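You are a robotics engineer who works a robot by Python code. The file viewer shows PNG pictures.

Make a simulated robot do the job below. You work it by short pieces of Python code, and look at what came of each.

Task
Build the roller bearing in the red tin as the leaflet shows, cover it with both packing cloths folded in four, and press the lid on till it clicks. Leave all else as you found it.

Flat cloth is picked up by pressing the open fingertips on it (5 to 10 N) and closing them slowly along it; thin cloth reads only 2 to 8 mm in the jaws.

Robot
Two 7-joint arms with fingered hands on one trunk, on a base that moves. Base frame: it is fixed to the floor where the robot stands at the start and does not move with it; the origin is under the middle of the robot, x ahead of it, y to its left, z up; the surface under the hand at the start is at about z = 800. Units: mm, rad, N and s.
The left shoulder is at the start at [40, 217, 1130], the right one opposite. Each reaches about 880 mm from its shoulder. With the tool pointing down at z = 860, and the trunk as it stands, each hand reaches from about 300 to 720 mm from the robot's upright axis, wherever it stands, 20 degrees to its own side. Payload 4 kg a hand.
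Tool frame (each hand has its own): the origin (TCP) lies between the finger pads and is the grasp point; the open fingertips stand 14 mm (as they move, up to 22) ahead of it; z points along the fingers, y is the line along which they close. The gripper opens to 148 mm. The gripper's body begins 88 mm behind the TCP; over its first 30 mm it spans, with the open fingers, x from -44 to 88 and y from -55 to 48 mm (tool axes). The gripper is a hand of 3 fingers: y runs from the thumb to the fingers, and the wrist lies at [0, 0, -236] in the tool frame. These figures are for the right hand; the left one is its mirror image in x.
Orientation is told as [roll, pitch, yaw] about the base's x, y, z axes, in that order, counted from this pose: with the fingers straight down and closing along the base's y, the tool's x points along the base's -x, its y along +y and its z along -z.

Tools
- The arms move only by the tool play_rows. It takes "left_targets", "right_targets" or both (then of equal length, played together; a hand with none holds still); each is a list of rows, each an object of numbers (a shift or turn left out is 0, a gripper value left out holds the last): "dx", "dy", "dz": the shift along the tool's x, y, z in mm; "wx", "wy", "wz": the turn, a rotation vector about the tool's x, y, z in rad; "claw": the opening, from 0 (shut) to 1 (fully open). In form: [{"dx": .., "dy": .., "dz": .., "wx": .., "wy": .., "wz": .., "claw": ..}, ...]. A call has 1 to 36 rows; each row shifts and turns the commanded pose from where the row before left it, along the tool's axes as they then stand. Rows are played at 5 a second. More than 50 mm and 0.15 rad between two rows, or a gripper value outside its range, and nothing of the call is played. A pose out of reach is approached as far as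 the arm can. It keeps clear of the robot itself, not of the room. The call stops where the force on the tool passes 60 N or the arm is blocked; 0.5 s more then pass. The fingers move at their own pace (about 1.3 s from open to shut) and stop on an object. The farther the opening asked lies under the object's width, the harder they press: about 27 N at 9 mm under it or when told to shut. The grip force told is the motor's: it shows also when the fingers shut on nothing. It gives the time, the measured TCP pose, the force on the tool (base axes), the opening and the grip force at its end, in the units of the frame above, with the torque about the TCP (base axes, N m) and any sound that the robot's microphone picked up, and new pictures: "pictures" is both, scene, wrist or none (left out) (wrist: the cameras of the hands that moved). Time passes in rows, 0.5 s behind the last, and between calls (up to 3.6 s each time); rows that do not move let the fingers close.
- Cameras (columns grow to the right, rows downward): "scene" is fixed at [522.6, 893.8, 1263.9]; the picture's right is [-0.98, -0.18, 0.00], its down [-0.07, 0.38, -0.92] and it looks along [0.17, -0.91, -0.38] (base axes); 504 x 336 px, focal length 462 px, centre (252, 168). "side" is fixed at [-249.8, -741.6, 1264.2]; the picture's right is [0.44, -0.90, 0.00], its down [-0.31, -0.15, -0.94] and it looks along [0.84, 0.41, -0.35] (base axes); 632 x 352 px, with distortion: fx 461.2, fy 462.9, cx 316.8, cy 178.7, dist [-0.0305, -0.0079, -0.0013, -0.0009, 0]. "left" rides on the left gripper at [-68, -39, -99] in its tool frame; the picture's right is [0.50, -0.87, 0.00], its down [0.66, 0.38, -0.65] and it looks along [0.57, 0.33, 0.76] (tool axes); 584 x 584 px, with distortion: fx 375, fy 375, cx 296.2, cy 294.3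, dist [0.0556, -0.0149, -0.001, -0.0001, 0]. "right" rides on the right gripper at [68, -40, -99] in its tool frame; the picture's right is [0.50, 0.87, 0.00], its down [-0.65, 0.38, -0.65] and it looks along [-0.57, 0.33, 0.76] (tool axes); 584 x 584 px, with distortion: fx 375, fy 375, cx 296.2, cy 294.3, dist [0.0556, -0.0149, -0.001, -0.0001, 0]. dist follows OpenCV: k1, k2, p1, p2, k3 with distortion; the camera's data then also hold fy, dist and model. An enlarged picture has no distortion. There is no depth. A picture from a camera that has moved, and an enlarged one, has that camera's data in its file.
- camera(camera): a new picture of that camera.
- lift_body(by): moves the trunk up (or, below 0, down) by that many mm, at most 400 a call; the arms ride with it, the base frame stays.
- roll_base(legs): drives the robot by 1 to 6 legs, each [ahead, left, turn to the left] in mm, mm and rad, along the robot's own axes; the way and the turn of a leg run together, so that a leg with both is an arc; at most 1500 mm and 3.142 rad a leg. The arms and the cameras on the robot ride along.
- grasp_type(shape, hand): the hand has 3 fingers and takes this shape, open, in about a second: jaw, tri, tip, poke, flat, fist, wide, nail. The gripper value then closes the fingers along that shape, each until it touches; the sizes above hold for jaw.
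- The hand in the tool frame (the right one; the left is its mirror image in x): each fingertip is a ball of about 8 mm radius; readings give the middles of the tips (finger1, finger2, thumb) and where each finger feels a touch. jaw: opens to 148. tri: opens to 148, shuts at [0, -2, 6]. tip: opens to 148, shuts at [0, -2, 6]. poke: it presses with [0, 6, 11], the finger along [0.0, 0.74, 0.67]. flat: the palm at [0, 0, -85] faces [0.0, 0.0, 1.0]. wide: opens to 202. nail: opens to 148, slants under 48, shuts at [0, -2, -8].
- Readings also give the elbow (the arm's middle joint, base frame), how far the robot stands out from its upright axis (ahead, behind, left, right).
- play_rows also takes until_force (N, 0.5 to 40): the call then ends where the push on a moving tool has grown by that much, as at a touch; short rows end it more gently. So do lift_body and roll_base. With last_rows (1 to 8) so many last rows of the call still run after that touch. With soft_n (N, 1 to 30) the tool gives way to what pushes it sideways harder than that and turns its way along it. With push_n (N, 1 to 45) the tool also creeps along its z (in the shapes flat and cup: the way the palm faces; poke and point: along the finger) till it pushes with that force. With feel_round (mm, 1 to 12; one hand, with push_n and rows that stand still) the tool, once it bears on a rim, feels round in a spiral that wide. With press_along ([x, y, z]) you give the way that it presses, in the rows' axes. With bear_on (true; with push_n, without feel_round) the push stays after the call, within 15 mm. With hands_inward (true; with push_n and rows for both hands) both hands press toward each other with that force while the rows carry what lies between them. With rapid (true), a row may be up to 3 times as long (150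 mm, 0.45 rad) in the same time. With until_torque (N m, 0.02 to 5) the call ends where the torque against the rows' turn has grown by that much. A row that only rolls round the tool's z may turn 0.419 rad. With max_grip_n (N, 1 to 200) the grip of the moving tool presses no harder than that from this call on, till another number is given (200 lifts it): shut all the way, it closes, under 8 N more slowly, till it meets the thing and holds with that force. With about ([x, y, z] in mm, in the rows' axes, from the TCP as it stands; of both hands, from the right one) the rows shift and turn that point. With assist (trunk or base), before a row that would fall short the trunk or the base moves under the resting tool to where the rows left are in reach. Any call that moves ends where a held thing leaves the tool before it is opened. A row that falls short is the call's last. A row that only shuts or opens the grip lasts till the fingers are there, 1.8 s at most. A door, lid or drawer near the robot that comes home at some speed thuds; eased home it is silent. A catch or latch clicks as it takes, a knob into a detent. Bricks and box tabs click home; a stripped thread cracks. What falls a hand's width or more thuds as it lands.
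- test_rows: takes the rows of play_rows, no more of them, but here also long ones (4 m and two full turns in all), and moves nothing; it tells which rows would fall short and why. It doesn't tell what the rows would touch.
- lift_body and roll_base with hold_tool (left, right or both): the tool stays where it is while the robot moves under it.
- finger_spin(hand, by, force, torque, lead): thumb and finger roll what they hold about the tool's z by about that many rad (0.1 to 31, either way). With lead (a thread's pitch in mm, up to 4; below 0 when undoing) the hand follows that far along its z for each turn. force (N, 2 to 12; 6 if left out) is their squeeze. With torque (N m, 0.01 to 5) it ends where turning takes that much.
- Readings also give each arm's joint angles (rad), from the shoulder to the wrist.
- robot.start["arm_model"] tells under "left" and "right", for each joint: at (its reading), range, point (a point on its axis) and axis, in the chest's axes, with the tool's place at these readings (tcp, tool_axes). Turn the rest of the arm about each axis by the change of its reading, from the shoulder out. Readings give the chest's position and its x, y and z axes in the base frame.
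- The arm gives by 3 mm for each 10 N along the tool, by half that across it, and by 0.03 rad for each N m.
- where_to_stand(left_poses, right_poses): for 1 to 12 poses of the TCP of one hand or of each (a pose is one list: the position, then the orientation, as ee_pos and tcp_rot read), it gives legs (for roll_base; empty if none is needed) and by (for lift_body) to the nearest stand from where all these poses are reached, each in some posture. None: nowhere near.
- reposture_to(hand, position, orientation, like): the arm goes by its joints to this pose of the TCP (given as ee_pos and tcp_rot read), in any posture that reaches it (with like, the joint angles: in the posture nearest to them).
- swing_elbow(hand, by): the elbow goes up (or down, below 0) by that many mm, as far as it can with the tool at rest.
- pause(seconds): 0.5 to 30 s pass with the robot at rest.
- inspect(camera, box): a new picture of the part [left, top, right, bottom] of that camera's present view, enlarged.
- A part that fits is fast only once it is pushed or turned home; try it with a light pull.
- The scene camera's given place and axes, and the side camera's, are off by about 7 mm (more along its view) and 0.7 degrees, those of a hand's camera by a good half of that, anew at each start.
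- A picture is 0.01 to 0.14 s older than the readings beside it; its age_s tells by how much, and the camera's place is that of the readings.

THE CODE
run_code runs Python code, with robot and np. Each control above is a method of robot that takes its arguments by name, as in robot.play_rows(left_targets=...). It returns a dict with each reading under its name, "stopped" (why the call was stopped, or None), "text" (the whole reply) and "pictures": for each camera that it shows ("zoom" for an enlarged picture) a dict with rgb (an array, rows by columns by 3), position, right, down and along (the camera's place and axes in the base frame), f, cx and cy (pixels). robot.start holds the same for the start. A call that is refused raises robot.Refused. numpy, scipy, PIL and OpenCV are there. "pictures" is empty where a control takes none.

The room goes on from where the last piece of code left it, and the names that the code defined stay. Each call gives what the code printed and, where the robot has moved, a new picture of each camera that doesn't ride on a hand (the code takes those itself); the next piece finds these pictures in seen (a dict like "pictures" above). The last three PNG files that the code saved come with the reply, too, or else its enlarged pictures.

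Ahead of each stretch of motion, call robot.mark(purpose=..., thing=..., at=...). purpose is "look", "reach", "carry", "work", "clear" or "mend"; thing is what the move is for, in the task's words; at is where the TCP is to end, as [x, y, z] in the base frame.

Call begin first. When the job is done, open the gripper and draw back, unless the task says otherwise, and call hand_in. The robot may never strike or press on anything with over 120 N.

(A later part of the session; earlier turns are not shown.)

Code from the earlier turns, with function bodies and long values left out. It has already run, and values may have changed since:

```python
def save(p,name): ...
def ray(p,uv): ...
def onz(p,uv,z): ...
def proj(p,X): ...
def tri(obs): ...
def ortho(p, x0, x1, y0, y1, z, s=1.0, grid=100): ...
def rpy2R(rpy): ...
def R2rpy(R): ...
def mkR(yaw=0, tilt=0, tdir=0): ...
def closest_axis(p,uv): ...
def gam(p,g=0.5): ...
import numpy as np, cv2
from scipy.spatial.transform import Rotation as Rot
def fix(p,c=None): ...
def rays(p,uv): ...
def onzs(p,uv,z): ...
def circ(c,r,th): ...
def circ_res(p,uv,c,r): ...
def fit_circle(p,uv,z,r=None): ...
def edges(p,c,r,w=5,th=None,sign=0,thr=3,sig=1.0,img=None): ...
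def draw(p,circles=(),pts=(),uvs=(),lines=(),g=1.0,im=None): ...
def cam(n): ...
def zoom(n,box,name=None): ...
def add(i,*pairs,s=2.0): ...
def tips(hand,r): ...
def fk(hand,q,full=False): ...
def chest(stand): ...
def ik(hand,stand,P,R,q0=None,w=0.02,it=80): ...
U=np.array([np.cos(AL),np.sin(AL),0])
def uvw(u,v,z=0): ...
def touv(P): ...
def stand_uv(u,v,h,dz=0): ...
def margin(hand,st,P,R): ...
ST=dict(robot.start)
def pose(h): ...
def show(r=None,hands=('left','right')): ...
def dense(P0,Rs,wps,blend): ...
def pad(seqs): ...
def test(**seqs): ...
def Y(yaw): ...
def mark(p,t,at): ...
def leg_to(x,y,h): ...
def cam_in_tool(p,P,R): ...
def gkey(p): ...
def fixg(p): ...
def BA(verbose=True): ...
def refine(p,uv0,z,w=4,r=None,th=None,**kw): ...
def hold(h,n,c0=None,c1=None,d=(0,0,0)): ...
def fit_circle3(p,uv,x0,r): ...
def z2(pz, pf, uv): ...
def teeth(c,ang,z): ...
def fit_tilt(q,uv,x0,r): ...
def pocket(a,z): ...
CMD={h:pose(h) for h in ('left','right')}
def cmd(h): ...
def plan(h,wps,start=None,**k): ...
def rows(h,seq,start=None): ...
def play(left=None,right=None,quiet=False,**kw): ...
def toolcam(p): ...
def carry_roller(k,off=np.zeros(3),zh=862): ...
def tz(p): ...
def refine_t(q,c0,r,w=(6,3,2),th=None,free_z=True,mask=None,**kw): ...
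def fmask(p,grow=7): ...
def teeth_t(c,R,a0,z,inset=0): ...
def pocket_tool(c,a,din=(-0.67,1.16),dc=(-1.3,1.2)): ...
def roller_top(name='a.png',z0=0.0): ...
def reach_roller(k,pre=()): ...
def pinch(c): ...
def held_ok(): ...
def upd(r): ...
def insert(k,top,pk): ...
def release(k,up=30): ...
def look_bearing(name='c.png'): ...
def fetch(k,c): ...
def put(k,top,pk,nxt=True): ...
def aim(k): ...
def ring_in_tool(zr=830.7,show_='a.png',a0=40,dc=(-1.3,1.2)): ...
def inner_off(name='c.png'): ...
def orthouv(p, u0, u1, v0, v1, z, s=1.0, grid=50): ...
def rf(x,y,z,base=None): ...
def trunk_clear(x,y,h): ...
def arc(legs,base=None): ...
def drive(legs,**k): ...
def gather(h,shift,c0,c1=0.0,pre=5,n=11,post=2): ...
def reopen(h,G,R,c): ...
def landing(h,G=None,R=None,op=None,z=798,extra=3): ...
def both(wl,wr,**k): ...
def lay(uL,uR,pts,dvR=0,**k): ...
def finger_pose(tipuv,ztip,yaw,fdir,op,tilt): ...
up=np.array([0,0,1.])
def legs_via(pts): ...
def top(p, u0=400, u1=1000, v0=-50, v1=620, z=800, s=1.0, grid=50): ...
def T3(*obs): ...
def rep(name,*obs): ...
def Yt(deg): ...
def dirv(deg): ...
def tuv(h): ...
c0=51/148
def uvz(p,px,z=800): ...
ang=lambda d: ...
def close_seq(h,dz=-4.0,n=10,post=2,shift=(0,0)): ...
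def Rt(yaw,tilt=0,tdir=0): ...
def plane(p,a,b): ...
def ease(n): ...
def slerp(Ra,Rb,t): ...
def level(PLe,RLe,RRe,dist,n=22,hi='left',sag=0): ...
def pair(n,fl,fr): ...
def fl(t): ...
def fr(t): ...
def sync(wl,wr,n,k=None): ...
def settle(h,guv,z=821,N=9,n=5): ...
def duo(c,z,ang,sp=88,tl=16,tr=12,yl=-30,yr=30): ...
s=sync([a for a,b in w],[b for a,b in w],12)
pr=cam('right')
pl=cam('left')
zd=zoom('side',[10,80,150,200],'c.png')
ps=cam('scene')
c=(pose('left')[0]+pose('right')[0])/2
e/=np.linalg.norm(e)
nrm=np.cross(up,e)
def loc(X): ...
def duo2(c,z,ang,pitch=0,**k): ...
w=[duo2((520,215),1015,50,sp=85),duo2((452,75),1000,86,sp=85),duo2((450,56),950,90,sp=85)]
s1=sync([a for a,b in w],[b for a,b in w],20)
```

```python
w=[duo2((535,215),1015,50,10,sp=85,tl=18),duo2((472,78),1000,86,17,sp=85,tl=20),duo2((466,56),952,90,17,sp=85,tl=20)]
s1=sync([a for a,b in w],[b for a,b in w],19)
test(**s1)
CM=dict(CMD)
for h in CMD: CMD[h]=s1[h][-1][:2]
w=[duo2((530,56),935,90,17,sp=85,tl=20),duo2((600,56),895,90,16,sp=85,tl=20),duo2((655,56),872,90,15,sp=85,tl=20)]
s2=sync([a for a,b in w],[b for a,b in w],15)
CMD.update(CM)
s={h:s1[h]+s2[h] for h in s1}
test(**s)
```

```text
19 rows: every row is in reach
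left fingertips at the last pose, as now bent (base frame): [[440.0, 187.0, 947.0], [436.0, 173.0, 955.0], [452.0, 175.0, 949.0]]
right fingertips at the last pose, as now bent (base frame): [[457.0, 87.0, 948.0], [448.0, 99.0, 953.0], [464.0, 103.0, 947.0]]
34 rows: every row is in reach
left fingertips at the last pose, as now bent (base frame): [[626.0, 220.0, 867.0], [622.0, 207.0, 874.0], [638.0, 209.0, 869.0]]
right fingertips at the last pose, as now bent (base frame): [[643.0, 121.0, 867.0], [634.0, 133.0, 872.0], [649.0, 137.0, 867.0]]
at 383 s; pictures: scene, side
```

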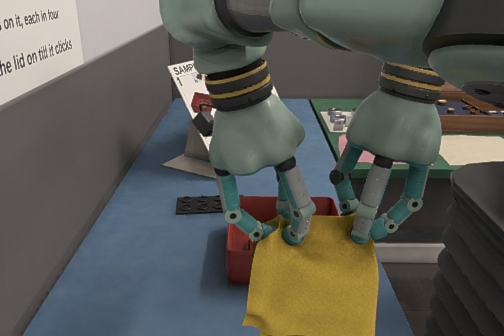

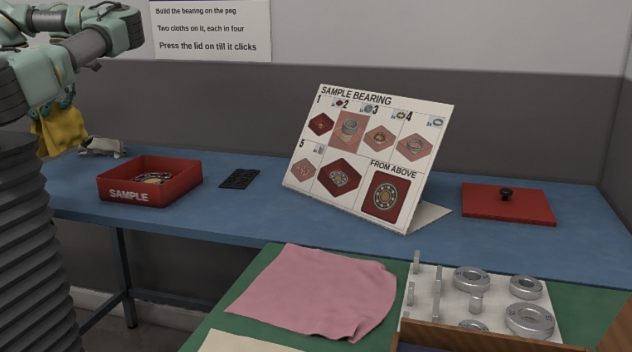

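```python
r=play(**s1)
pr=cam('right');save(pr,'a.png');pl=cam('left');save(pl,'b.png');zs=zoom('scene',[215,130,425,336],'c.png')
```

```text
t 388.1 stopped None base [116.2, 316.3, 0.181] chest [120.7, 313.6, 1131.5] []
  left [442.1, 179.1, 952.4] [0.107, 0.443, 1.303] F [0.6, 1.0, -0.6] T [0.01, -0.02, 0.03] w 17.1 gf 17.7 q [1.768, -0.061, -1.662, 1.773, -1.51, 1.21, 0.929] elb [476.2, 551.6, 1201.7]
  right [456.6, 95.2, 951.7] [0.159, -0.329, 2.212] F [0.4, 0.4, -0.4] T [-0.02, 0.0, -0.01] w 17.3 gf 18.1 q [1.611, 1.22, -1.456, 2.26, -1.766, 1.997, -0.07] elb [404.4, -190.8, 1141.0]
   meas-cmd left [ 0.9 -0.4  0.4]
   meas-cmd right [ 0.4 -0.6 -0.3]
at 388 s; pictures: scene, side, a.png, b.png, c.png
```

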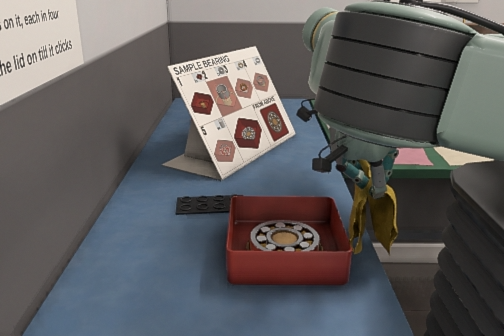

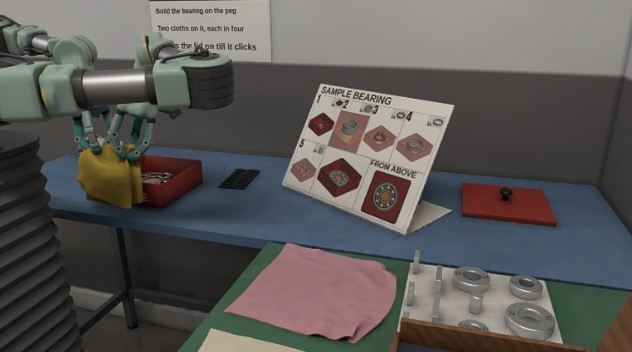

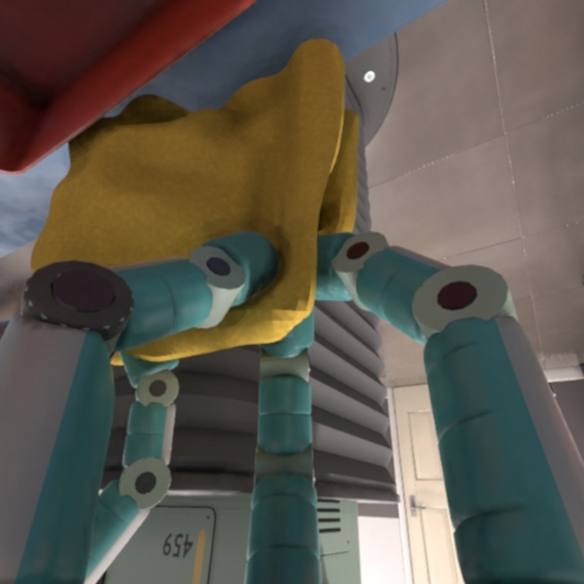

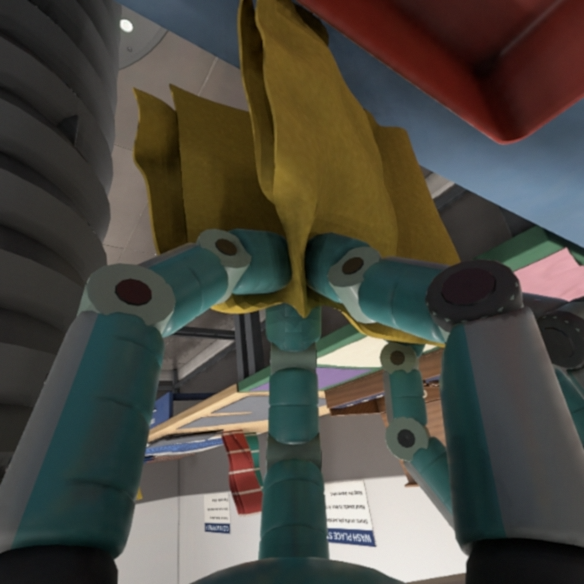

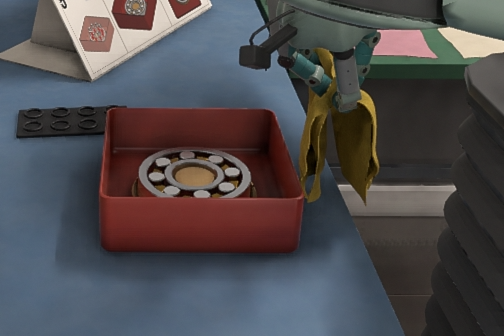

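```python
w=[duo2((476,56),936,90,17,sp=85,tl=20),duo2((535,56),920,90,17,sp=85,tl=20),duo2((600,56),892,90,16,sp=85,tl=20),duo2((652,56),874,90,15,sp=85,tl=20)]
s2=sync([a for a,b in w],[b for a,b in w],15)
r=play(**s2)
pr=cam('right');save(pr,'a.png');pl=cam('left');save(pl,'b.png');zs=zoom('scene',[200,150,380,300],'c.png')
```

```text
t 391.9 stopped None base [116.2, 316.3, 0.181] chest [121.1, 314.3, 1132.0] []
  left [625.0, 212.7, 874.3] [0.07, 0.425, 1.29] F [0.6, 0.7, -0.8] T [0.0, 0.0, -0.05] w 17.1 gf 17.4 q [1.597, -0.168, -1.791, 0.997, -1.433, 1.417, 0.152] elb [480.9, 512.5, 1133.3]
  right [639.7, 129.4, 872.6] [0.132, -0.311, 2.226] F [-0.7, 0.0, -0.6] T [-0.01, 0.0, 0.0] w 17.3 gf 17.9 q [1.513, 0.862, -1.587, 1.531, -1.904, 1.923, -0.454] elb [494.2, -95.4, 1116.8]
   meas-cmd left [0.7 0.3 0.3]
   meas-cmd right [ 0.4  0.7 -1.4]
at 392 s; pictures: scene, side, a.png, b.png, c.png
```

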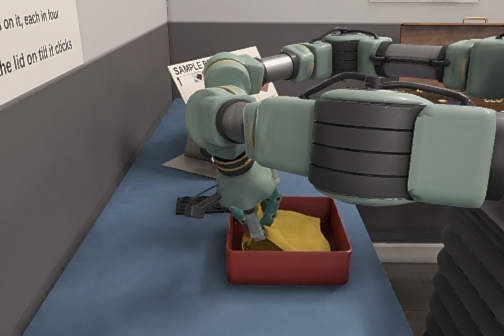

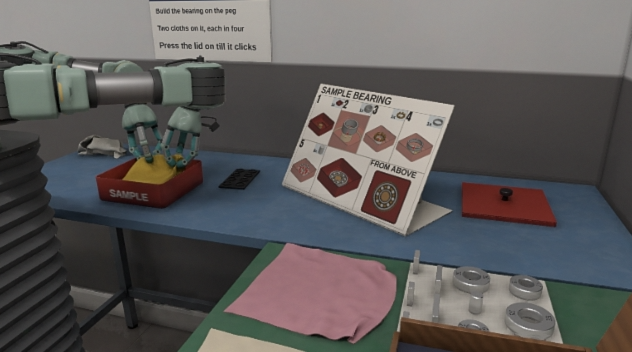

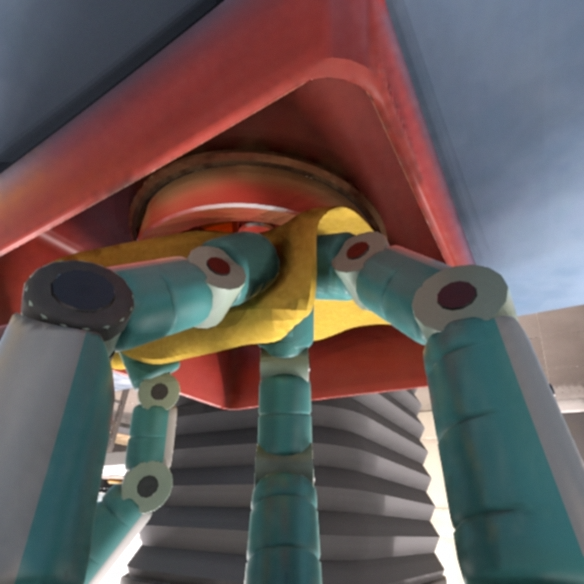

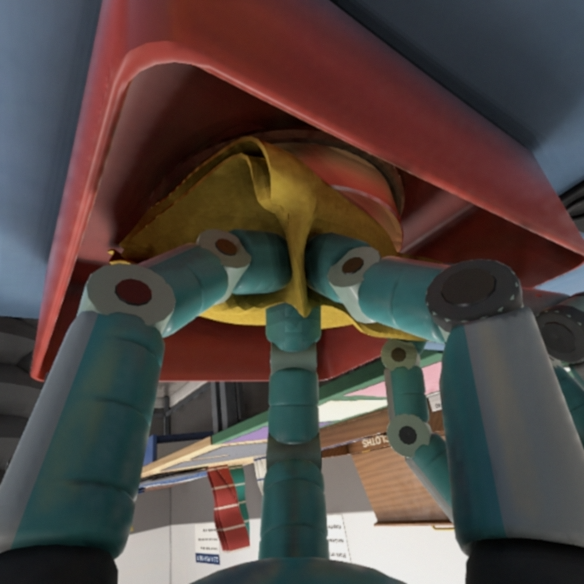

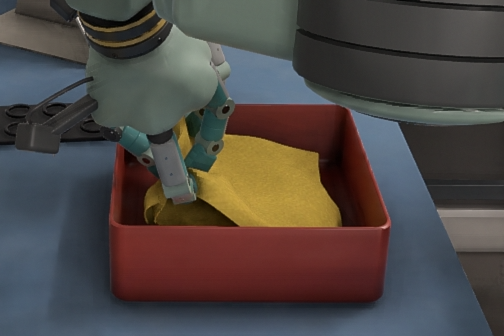

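```python
s={}
for h in ('left','right'):
    P,R=cmd(h);P1=P+uvw(6,0,-15);zt=-R[:,2]
    s[h]=[((P+P1)/2,R,None),(P1,R,None),(P1,R,0.12),(P1,R,0.22),(P1+up*2,R,0.26),(P1+zt*10,R,None),(P1+zt*25,R,None),(P1+zt*45,R,None),(P1+zt*65,R,None),(P1+zt*78,R,None)]
test(**s)
mark('clear','let go of the yellow packing cloth',s['right'][-1][0])
r=play(**s)
pr=cam('right');save(pr,'a.png');pl=cam('left');save(pl,'b.png');zs=zoom('scene',[200,150,380,300],'c.png')
```

```text
10 rows: every row is in reach
left fingertips at the last pose, as now bent (base frame): [[644.0, 251.0, 924.0], [639.0, 237.0, 932.0], [655.0, 239.0, 927.0]]
right fingertips at the last pose, as now bent (base frame): [[668.0, 108.0, 928.0], [659.0, 121.0, 932.0], [675.0, 125.0, 927.0]]
t 395.5 stopped None base [116.2, 316.3, 0.181] chest [121.0, 314.5, 1132.0] []
  left [645.3, 243.6, 930.3] [0.067, 0.426, 1.29] F [0.9, 0.4, -0.1] T [0.02, 0.0, 0.02] w 37.8 gf 0.1 q [1.693, -0.124, -1.772, 0.955, -1.398, 1.543, 0.045] elb [483.2, 527.3, 1169.4]
  right [666.6, 117.2, 930.7] [0.128, -0.31, 2.223] F [-0.4, -0.1, -0.5] T [-0.03, 0.0, 0.0] w 39.1 gf 0.1 q [1.66, 0.822, -1.637, 1.382, -1.895, 2.07, -0.614] elb [505.9, -83.4, 1155.7]
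   meas-cmd left [1.2 0.5 0.5]
   meas-cmd right [-0.9 -0.1 -2. ]
at 395 s; pictures: scene, side, a.png, b.png, c.png
```

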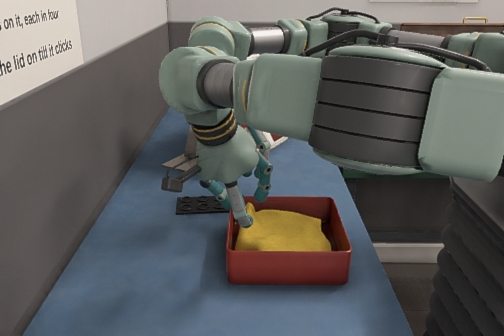

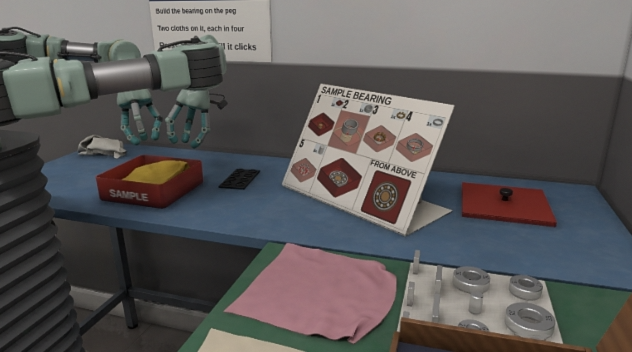

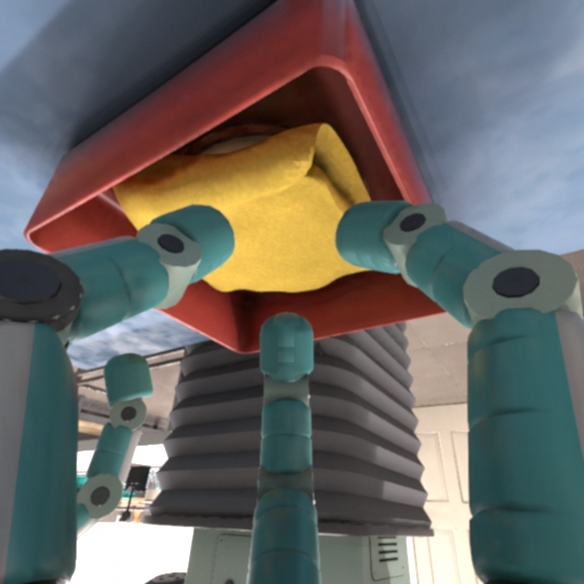

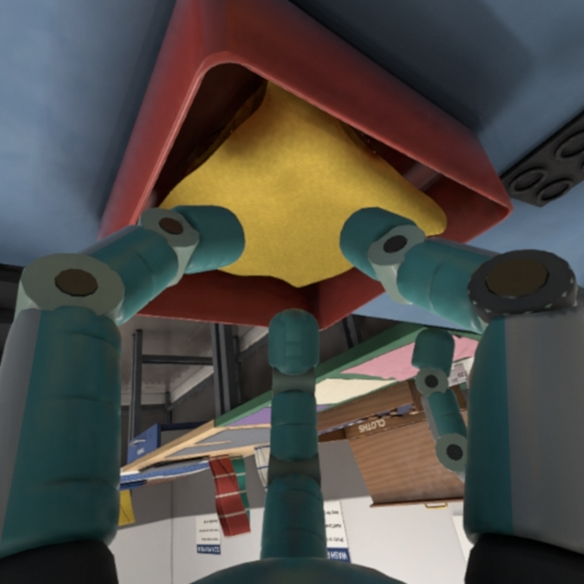

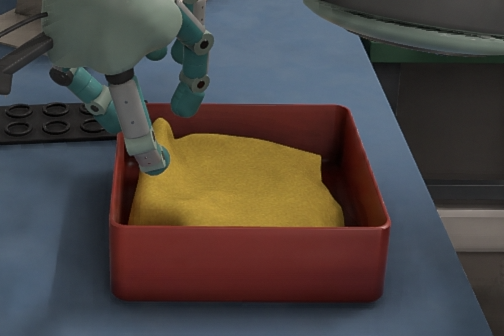

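```python
zd=zoom('side',[90,140,210,212],'a.png');zr=zoom('right',[90,60,420,330],'b.png')
save(np.hstack([top(pr,480,730,-70,190,843,0.5,20),top(pl,480,730,-70,190,843,0.5,20)]),'c.png')
```

```text
at 395 s; pictures: a.png, b.png, c.png
```

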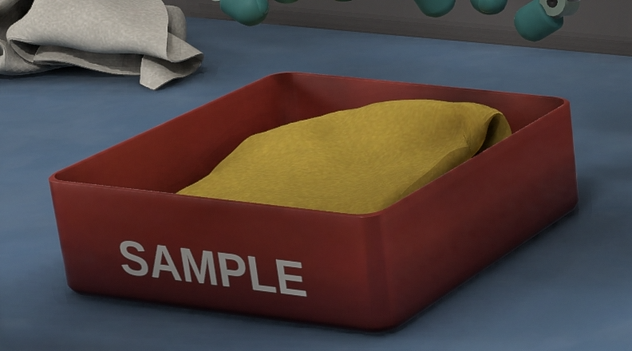

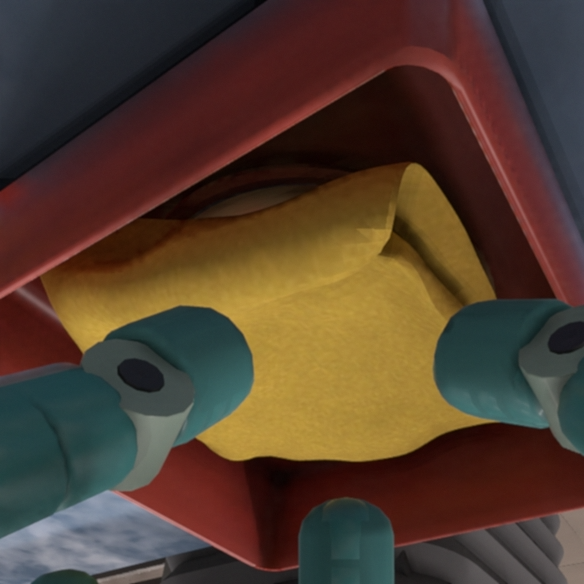

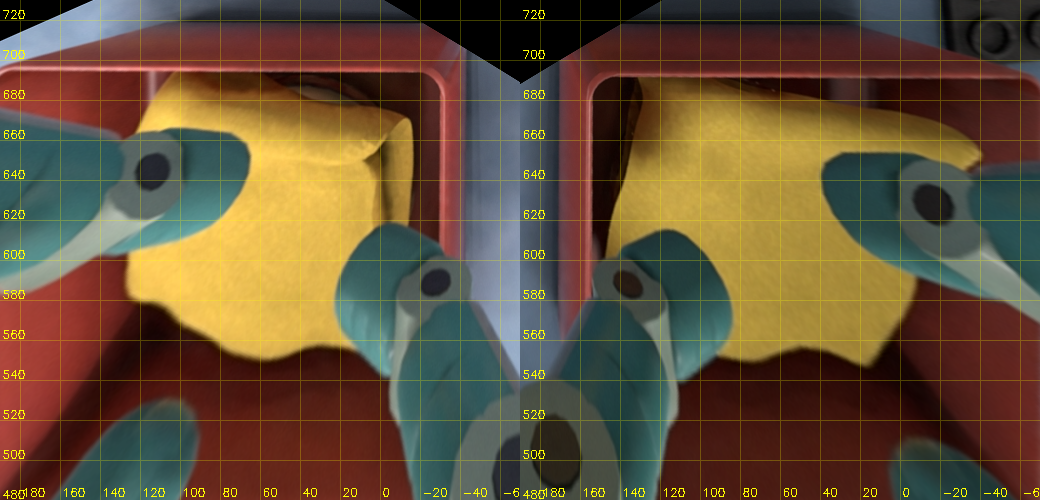

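```python
for h in CMD: CMD[h]=(pose(h)[0],CMD[h][1])
wl=[(uvw(720,300,960),Rt(100,5,230),0.3),(uvw(790,490,935),Rt(160),c0)]
wr=[(uvw(690,90,955),Rt(80,5,100),0.3),(uvw(730,290,935),Rt(25),c0)]
s=sync(wl,wr,17);print([round(np.linalg.norm((a[0]-b[0])[:2])) for a,b in zip(s['left'],s['right'])])
test(**s)
mark('reach','grey packing cloth',uvw(815,480,820))
r=play(**s)
pr=cam('right');save(pr,'a.png');pl=cam('left');save(pl,'b.png');zs=zoom('scene',[200,150,380,300],'c.png')
```

```text
[135, 145, 156, 168, 179, 191, 201, 211, 219, 223, 225, 224, 222, 219, 215, 211, 209]
17 rows: every row is in reach
left fingertips at the last pose, as now bent (base frame): [[664.0, 612.0, 929.0], [711.0, 604.0, 929.0], [695.0, 649.0, 929.0]]
right fingertips at the last pose, as now bent (base frame): [[639.0, 412.0, 930.0], [679.0, 440.0, 930.0], [683.0, 393.0, 930.0]]
Traceback (most recent call last):
  File "code186", line 7, in <module>
    r=play(**s)
Refused: row 10 steps farther than a row can; nothing moved
at 395 s; pictures: scene, side
```

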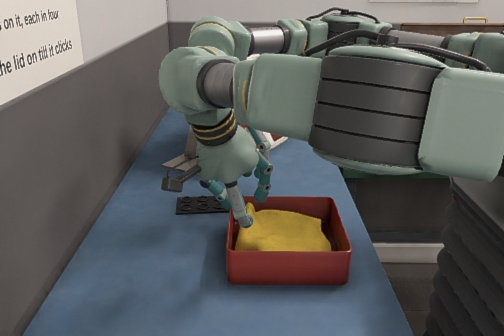

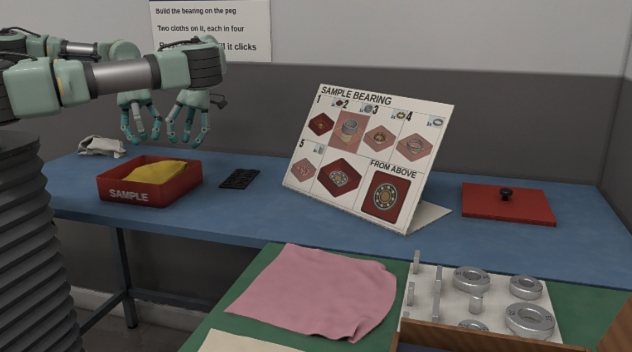

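```python
def maxstep(h,seq):
    P,R=cmd(h);m=0
    for p,r_,_ in seq:
        m=max(m,np.linalg.norm(p-P)/48,np.linalg.norm(Rot.from_matrix(R.T@r_).as_rotvec())/0.145);P,R=p,r_
    return m
def auto(wl,wr,n=6):
    while True:
        s=sync(wl,wr,n)
        if max(maxstep(h,s[h]) for h in s)<1: return s
        n+=1
s=auto(wl,wr,17);print(len(s['left']))
r=play(**s)
pr=cam('right');save(pr,'a.png');pl=cam('left');save(pl,'b.png');zs=zoom('scene',[200,150,380,300],'c.png')
```

```text
19
t 400.6 stopped None base [116.2, 316.3, 0.181] chest [121.4, 317.5, 1132.2] []
  left [691.1, 622.3, 935.7] [0.002, -0.009, 2.969] F [0.2, -0.5, 0.7] T [0.03, -0.03, -0.01] w 48.0 gf 0.0 q [1.883, 0.384, -2.103, 1.117, -1.602, 1.613, 1.339] elb [424.7, 706.3, 1226.9]
  right [666.2, 415.8, 936.5] [0.002, 0.001, 0.619] F [0.4, -0.4, -0.2] T [-0.03, 0.01, 0.02] w 49.2 gf 0.1 q [1.583, 0.134, -1.436, 1.246, -2.323, 2.103, 1.525] elb [555.1, 157.5, 1137.7]
   meas-cmd left [0.3 0.2 0.7]
   meas-cmd right [-0.9  1.1  1.5]
at 401 s; pictures: scene, side, a.png, b.png, c.png
```

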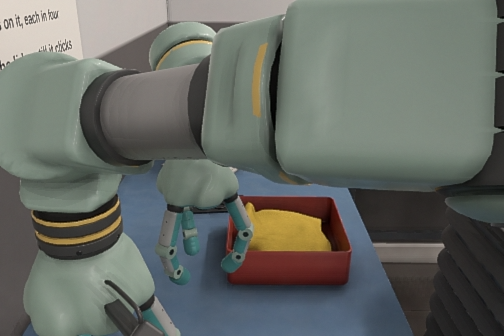

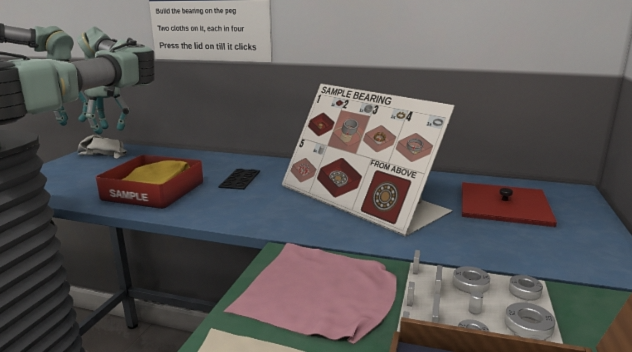

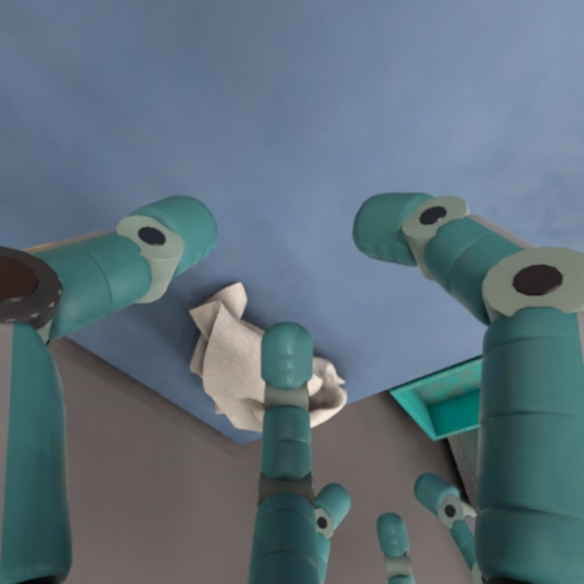

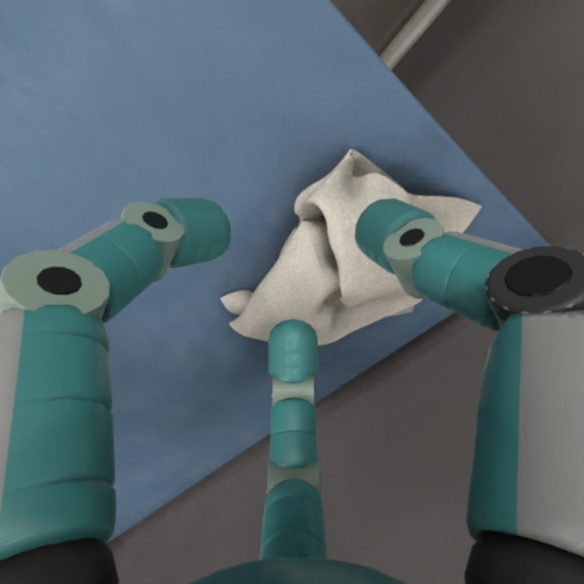

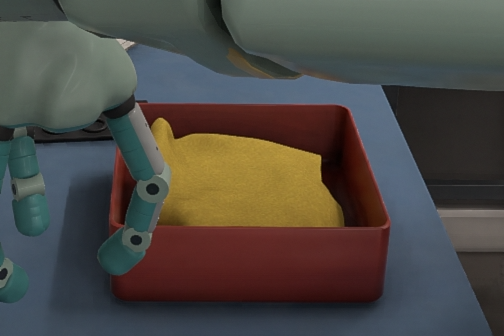

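```python
zl=zoom('left',[280,130,490,340],'a.png');zl2=zoom('left',[205,235,345,375],'b.png');zr=zoom('right',[180,270,360,450],'c.png')
```

```text
at 401 s; pictures: a.png, b.png, c.png
```

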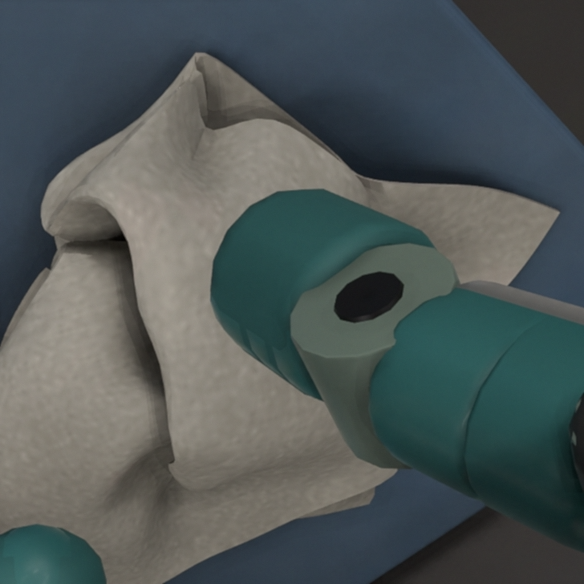

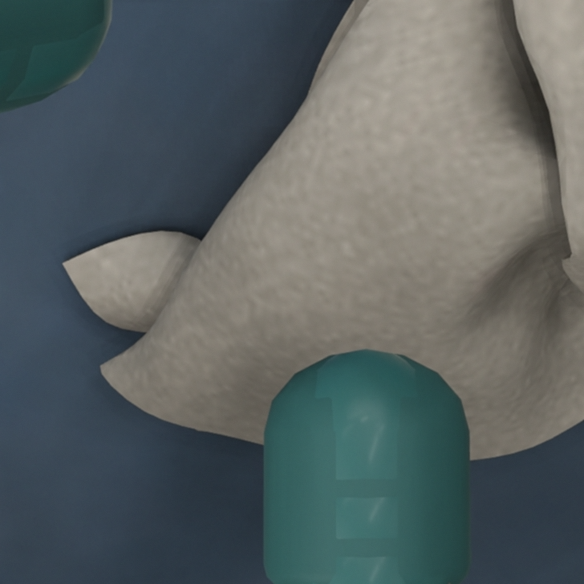

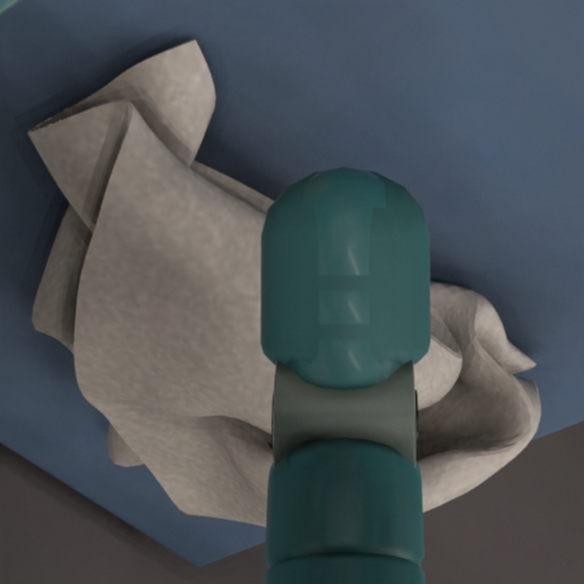

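```python
zd=zoom('side',[72,128,132,164],'a.png');zl3=zoom('left',[285,140,395,250],'b.png');zr2=zoom('right',[180,275,270,365],'c.png')
```

```text
at 401 s; pictures: a.png, b.png, c.png
```

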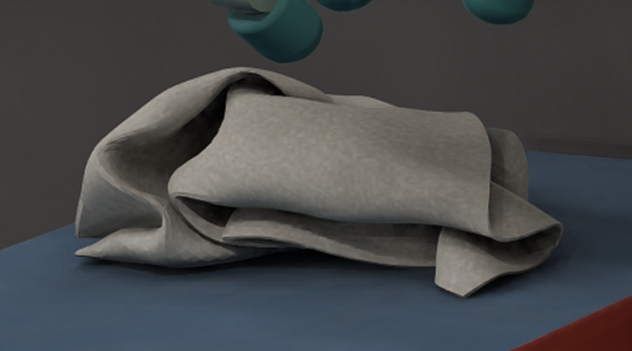

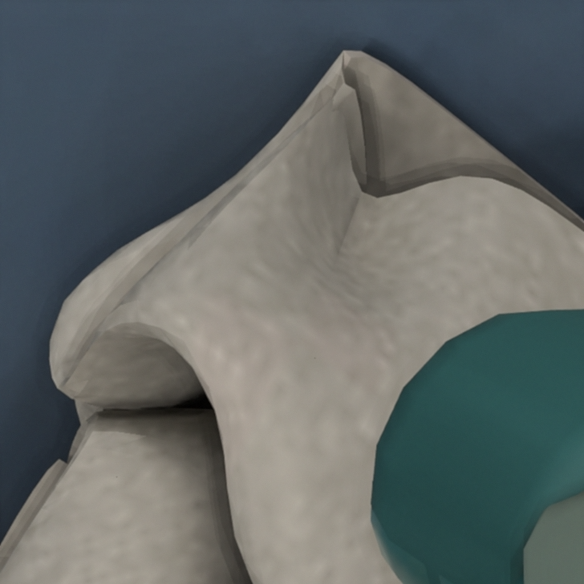

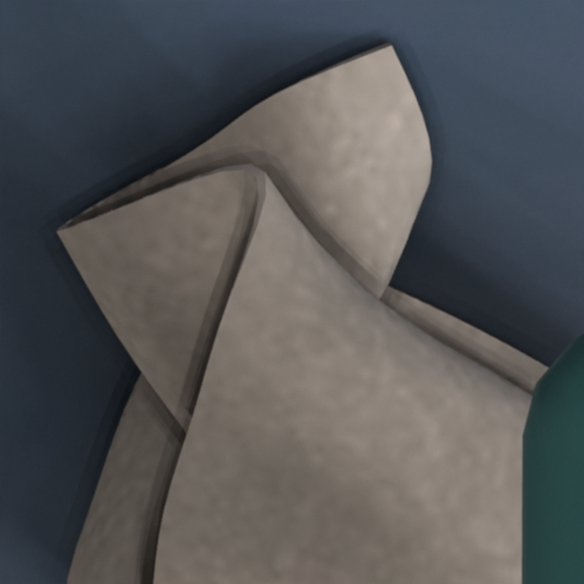

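```python
t0=rep('tip',(zr2,(392,44)),(zl2,(63,264)),(zd,(465,297)))
t1=rep('side',(zr2,(432,160)),(zl2,(160,231)))
t2=rep('fold',(zr2,(58,231)),(zd,(560,230)))
t3=rep('top corner',(zr2,(258,168)),(zl2,(101,367)),(zd,(492,238)))
print(uvz(zr2,(360,130),806),uvz(zr2,(360,130),812))
```

```text
tip uv [820.3 354.1] z 801.2 res [[3.2, -7.0], [2.3, -2.0], [1.0, -2.9]]
side uv [830.1 372.3] z 800.3 res [[-2.1, 1.5], [-1.0, -1.4]]
fold uv [866.4 348.8] z 811.3 res [[10.2, 0.5], [3.6, -1.0]]
top corner uv [834.3 350.5] z 818.3 res [[8.5, -4.7], [1.6, -1.8], [3.0, -2.7]]
[830.137 360.003] [826.222 356.503]
at 401 s; pictures: none, as the robot has not moved
```

```python
for h in CMD: CMD[h]=(pose(h)[0],CMD[h][1])
tipG=np.array([825,363.]);gG=tipG-50*dirv(-10)
wl=[(uvw(775,420,900),Rt(185),0.5),(uvw(gG[0]-3,gG[1],846),Rt(200),84/148)]
wr=[(uvw(735,220,935),None,None),(uvw(745,175,930),Rt(40),None)]
s=auto(wl,wr,9);print([round(np.linalg.norm((a[0]-b[0])[:2])) for a,b in zip(s['left'],s['right'])])
test(**s)
mark('reach','corner of the grey packing cloth',uvw(*gG,815))
r=play(**s)
pl=cam('left');g=fixg(pl);t=[x for x in tips('left',ST) if touv(x)[0]>800][0];print(touv(t))
zl=zoom('left',[200,200,400,400]);save(draw(fixg(zl),pts=[np.r_[t[:2],z] for z in (801,806)]+[uvw(827,363,803)]),'a.png');pr=cam('right');save(pr,'b.png')
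```

```text
[208, 207, 206, 205, 203, 202, 201, 199, 199]
9 rows: every row is in reach
left fingertips at the last pose, as now bent (base frame): [[677.0, 474.0, 839.0], [727.0, 502.0, 840.0], [677.0, 531.0, 840.0]]
right fingertips at the last pose, as now bent (base frame): [[672.0, 292.0, 924.0], [709.0, 335.0, 924.0], [729.0, 282.0, 924.0]]
t 403.9 stopped None base [116.2, 316.3, 0.181] chest [122.1, 315.3, 1132.2] []
  left [693.1, 503.4, 845.8] [-0.006, -0.006, -2.617] F [0.7, -0.1, -0.3] T [-0.01, 0.0, -0.01] w 82.9 gf 0.1 q [1.709, 0.192, -2.047, 1.131, -1.663, 1.464, 2.339] elb [464.6, 641.0, 1166.4]
  right [703.3, 303.1, 929.7] [0.003, 0.0, 0.881] F [0.7, -0.2, -1.0] T [-0.04, -0.03, -0.02] w 49.2 gf 0.1 q [1.6, 0.396, -1.497, 1.363, -2.243, 2.033, 1.159] elb [557.6, 60.7, 1144.6]
   meas-cmd left [-1.6  0.8 -0.2]
   meas-cmd right [ 1.1 -1.  -0.3]
[820.79  363.002]
at 404 s; pictures: scene, side, a.png, b.png
```

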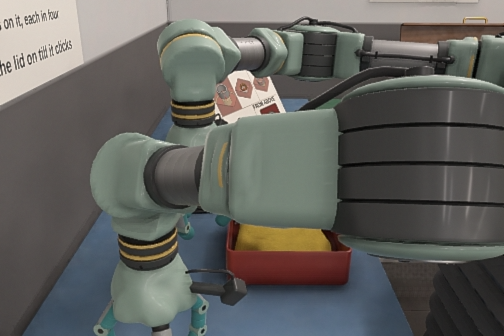

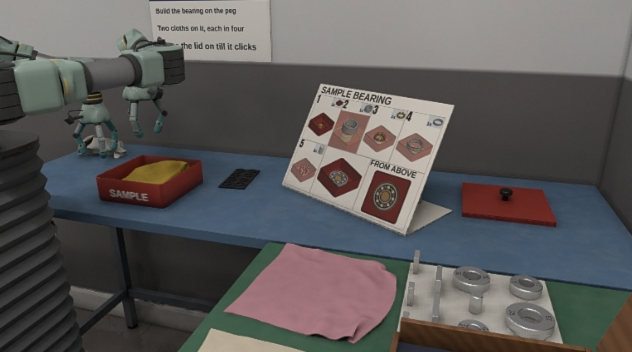

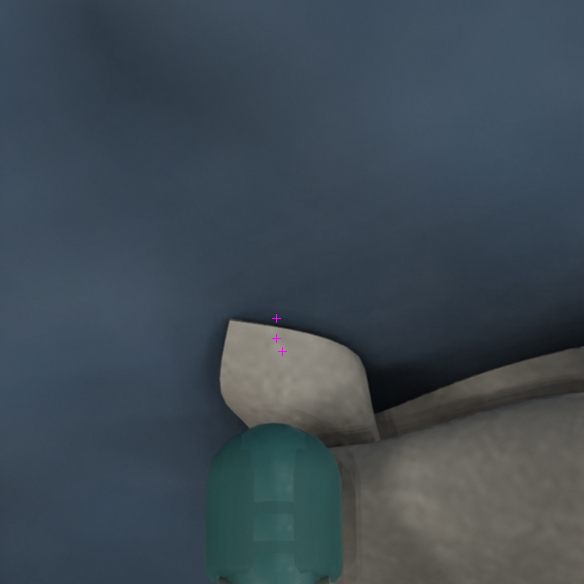

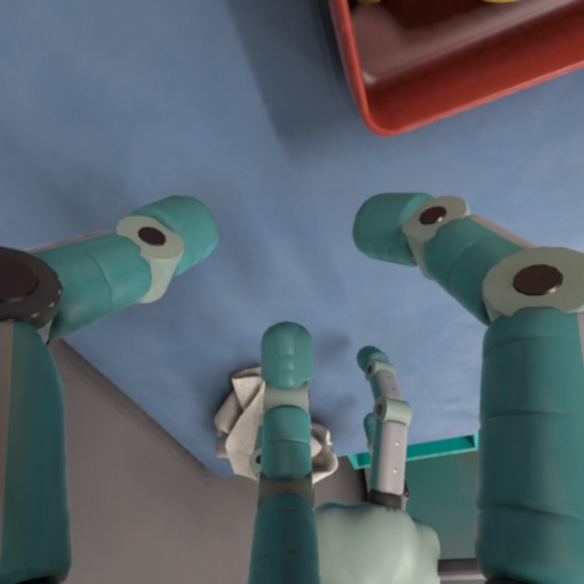

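```python
CMD['left']=(pose('left')[0],CMD['left'][1]);P,R=cmd('left')
mark('work','grey packing cloth: draw the corner out of the heap',P+uvw(-85,0,-31))
r=play(left=[(P+uvw(3,0,-8),R,None),(P+uvw(7,0,-17),R,None),(P+uvw(10,0,-22),R,None)]+[(P+uvw(10.5,0,-22-3*k),R,None) for k in range(1,6)],until_force=3,quiet=True)
P,R=cmd('left');print(tuv('left'))
seq=[(P,R,None)]*3+plan('left',[(P+uvw(-95,-5,0),None,None)],v=10,acc=4)
r=play(left=seq,push_n=7)
print(tuv('left'))
pl=cam('left');save(pl,'a.png');pr=cam('right');save(pr,'b.png');zd=zoom('side',[55,118,145,172],'c.png')
```

```text
[782.4 372.5 816.3]
t 409.9 stopped None base [116.2, 316.3, 0.181] chest [120.4, 314.9, 1130.1] [('left_touch', [[-45.5, 22.2, 15.3], None, None])]
  left [611.8, 481.8, 815.5] [0.003, 0.005, -2.612] F [0.8, 0.8, 6.9] T [0.01, -0.32, 0.06] w 83.6 gf 0.0 q [1.709, 0.305, -2.053, 1.578, -1.813, 1.332, 2.756] elb [450.5, 683.1, 1169.4]
   meas-cmd left [0. 0. 0.]
[687.4 365.9 815.5]
at 410 s; pictures: scene, side, a.png, b.png, c.png
```

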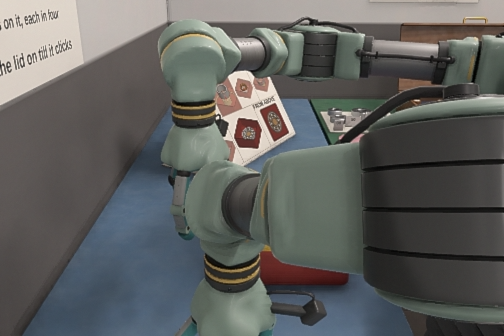

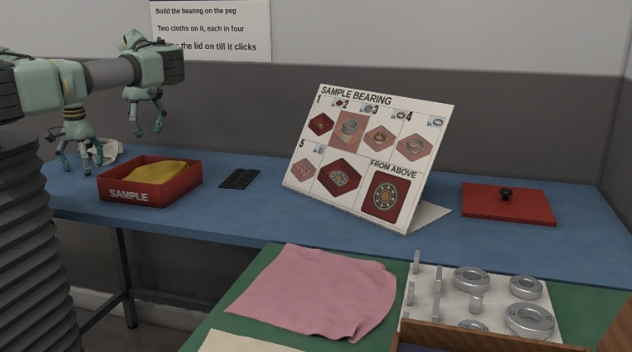

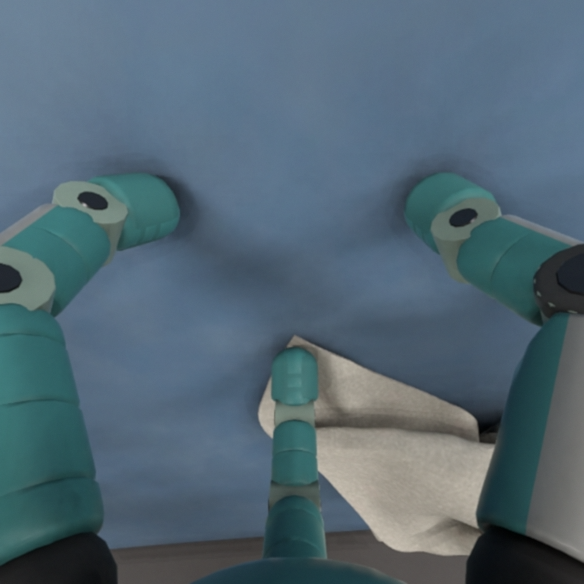

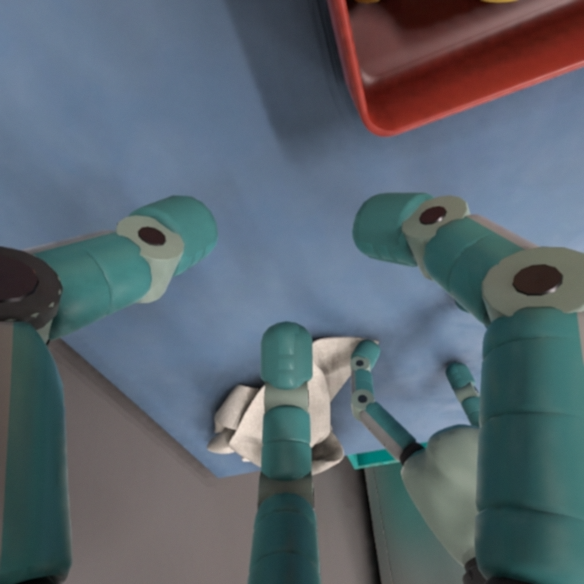

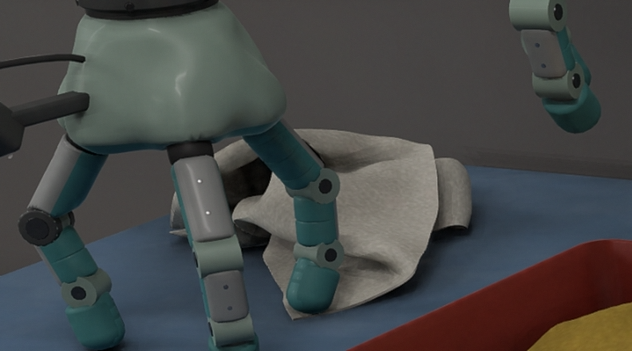

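```python
cG=uvz(pl,(295,336));e1=uvz(pl,(400,382));e2=uvz(pl,(260,405));e3=uvz(pl,(477,420))
print(cG,ang(e1-cG),np.linalg.norm(e1-cG),ang(e2-cG),np.linalg.norm(e2-cG),e3)
save(np.hstack([top(pl,680,920,280,540,801,0.5,20),top(pr,680,920,280,540,801,0.5,20)]),'a.png');zl=zoom('left',[240,310,500,570],'b.png')
```

```text
[727.837 359.471] 47.201834151469654 62.34246681820342 -29.140757893163187 57.40509735981901 [812.663 446.953]
at 410 s; pictures: a.png, b.png
```

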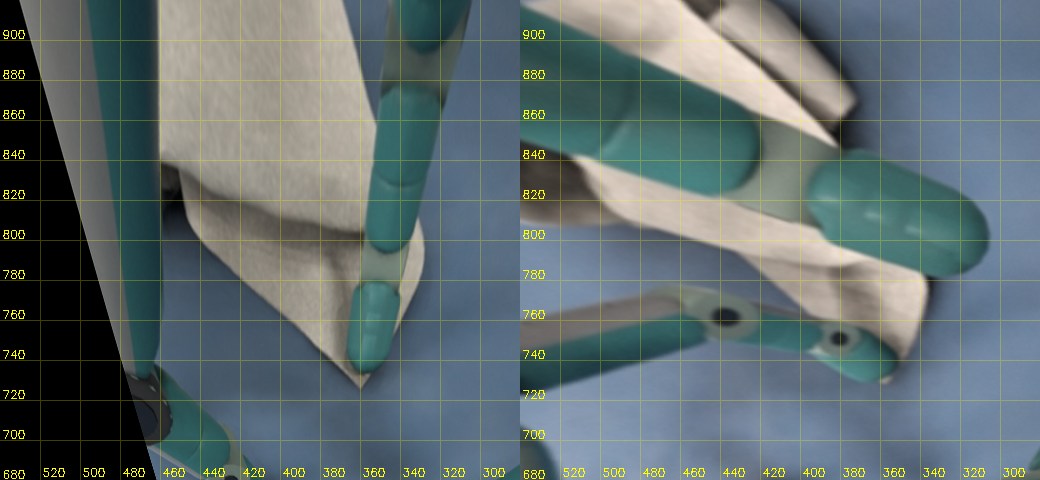

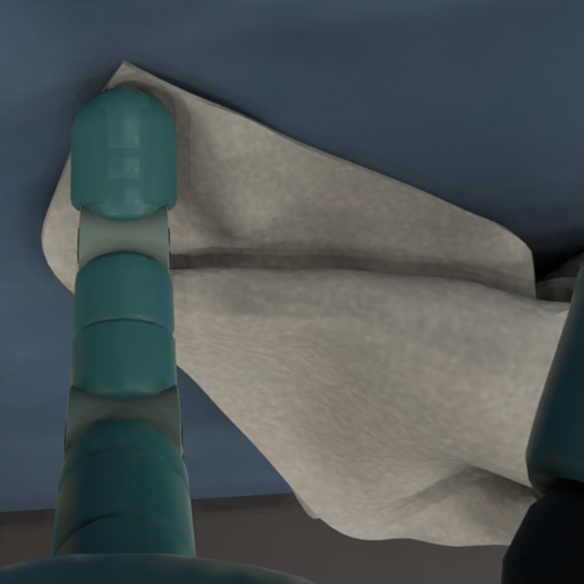

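```python
gG=cG+39*dirv(7)
P,R=cmd('left')
mark('reach','corner of the grey packing cloth',uvw(*gG,816))
wl=[(P+uvw(3,0,18),None,0.52),(uvw(gG[0]-22,gG[1],846),Rt(165),0.34),(uvw(gG[0]-4,gG[1],834),Rt(157),46/148)]
seq=plan('left',wl,v=20,acc=8,blend=15)
r=play(left=seq)
pl=cam('left');save(draw(fixg(pl),pts=landing('left',G=uvw(*gG,820),z=801,extra=0)),'a.png');pr=cam('right');save(pr,'b.png')
```

```text
t 412.5 stopped None base [116.2, 316.3, 0.181] chest [121.5, 316.2, 1132.5] []
  left [685.1, 493.1, 828.9] [0.003, -0.013, 2.914] F [0.1, 0.4, -0.4] T [0.0, 0.01, 0.0] w 44.7 gf 0.1 q [1.691, 0.183, -2.065, 1.162, -1.66, 1.422, 1.644] elb [465.1, 639.0, 1163.6]
   meas-cmd left [-0.9 -0.4 -5.1]
at 412 s; pictures: scene, side, a.png, b.png
```

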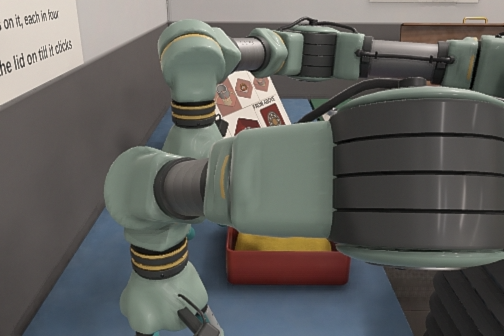

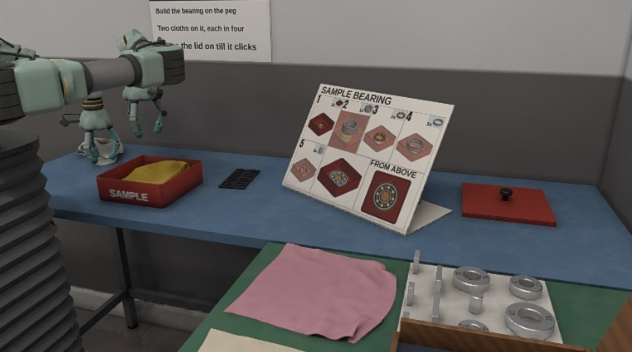

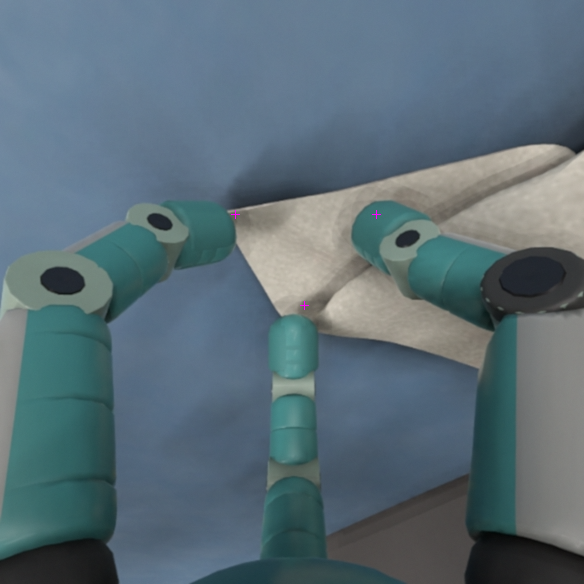

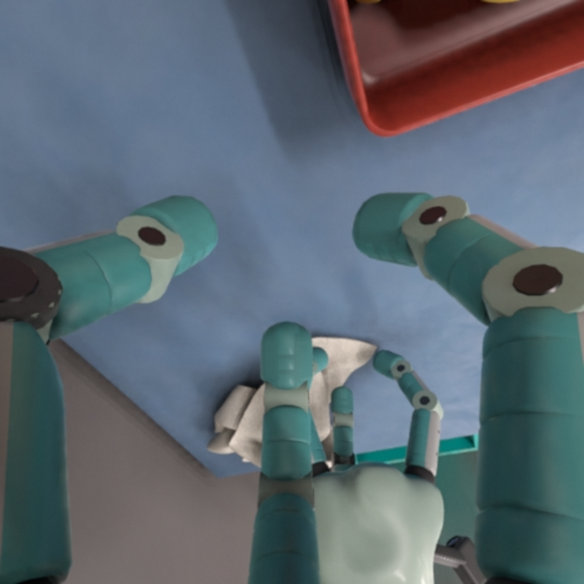

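```python
mark('work','pinch the corner of the grey packing cloth',uvw(gG[0]+2,gG[1]+1,814))
settle('left',gG+np.array([2,1]),z=821)
pl=cam('left');save(pl,'b.png')
r=play(left=close_seq('left',dz=-3.7),push_n=8,max_grip_n=18)
print(tuv('left'),ST['left_fingertips'])
pl=cam('left');save(pl,'a.png')
```

```text
t 414.9 stopped None base [116.2, 316.3, 0.181] chest [121.1, 315.4, 1131.7] []
  left [694.2, 495.7, 815.1] [-0.001, -0.009, 2.916] F [0.1, 0.5, 9.0] T [0.07, 0.01, -0.01] w 46.2 gf 0.0 q [1.658, 0.166, -2.068, 1.103, -1.662, 1.412, 1.614] elb [469.8, 635.0, 1151.0]
   meas-cmd left [0. 0. 0.]
[771.  365.  815.1]
t 419.3 stopped None base [116.2, 316.3, 0.181] chest [121.5, 315.6, 1131.7] []
  left [694.2, 497.6, 811.9] [-0.002, -0.007, 2.916] F [0.5, 1.2, 7.0] T [0.1, -0.02, 0.0] w 17.7 gf 17.8 q [1.653, 0.166, -2.068, 1.101, -1.665, 1.407, 1.618] elb [468.1, 634.1, 1147.9]
   meas-cmd left [0. 0. 0.]
[771.3 366.8 811.9] [[-8.7, 3.8, 2.1], [8.2, 5.3, 1.5], [0.0, -10.0, 1.8]]
at 419 s; pictures: scene, side, b.png, a.png
```

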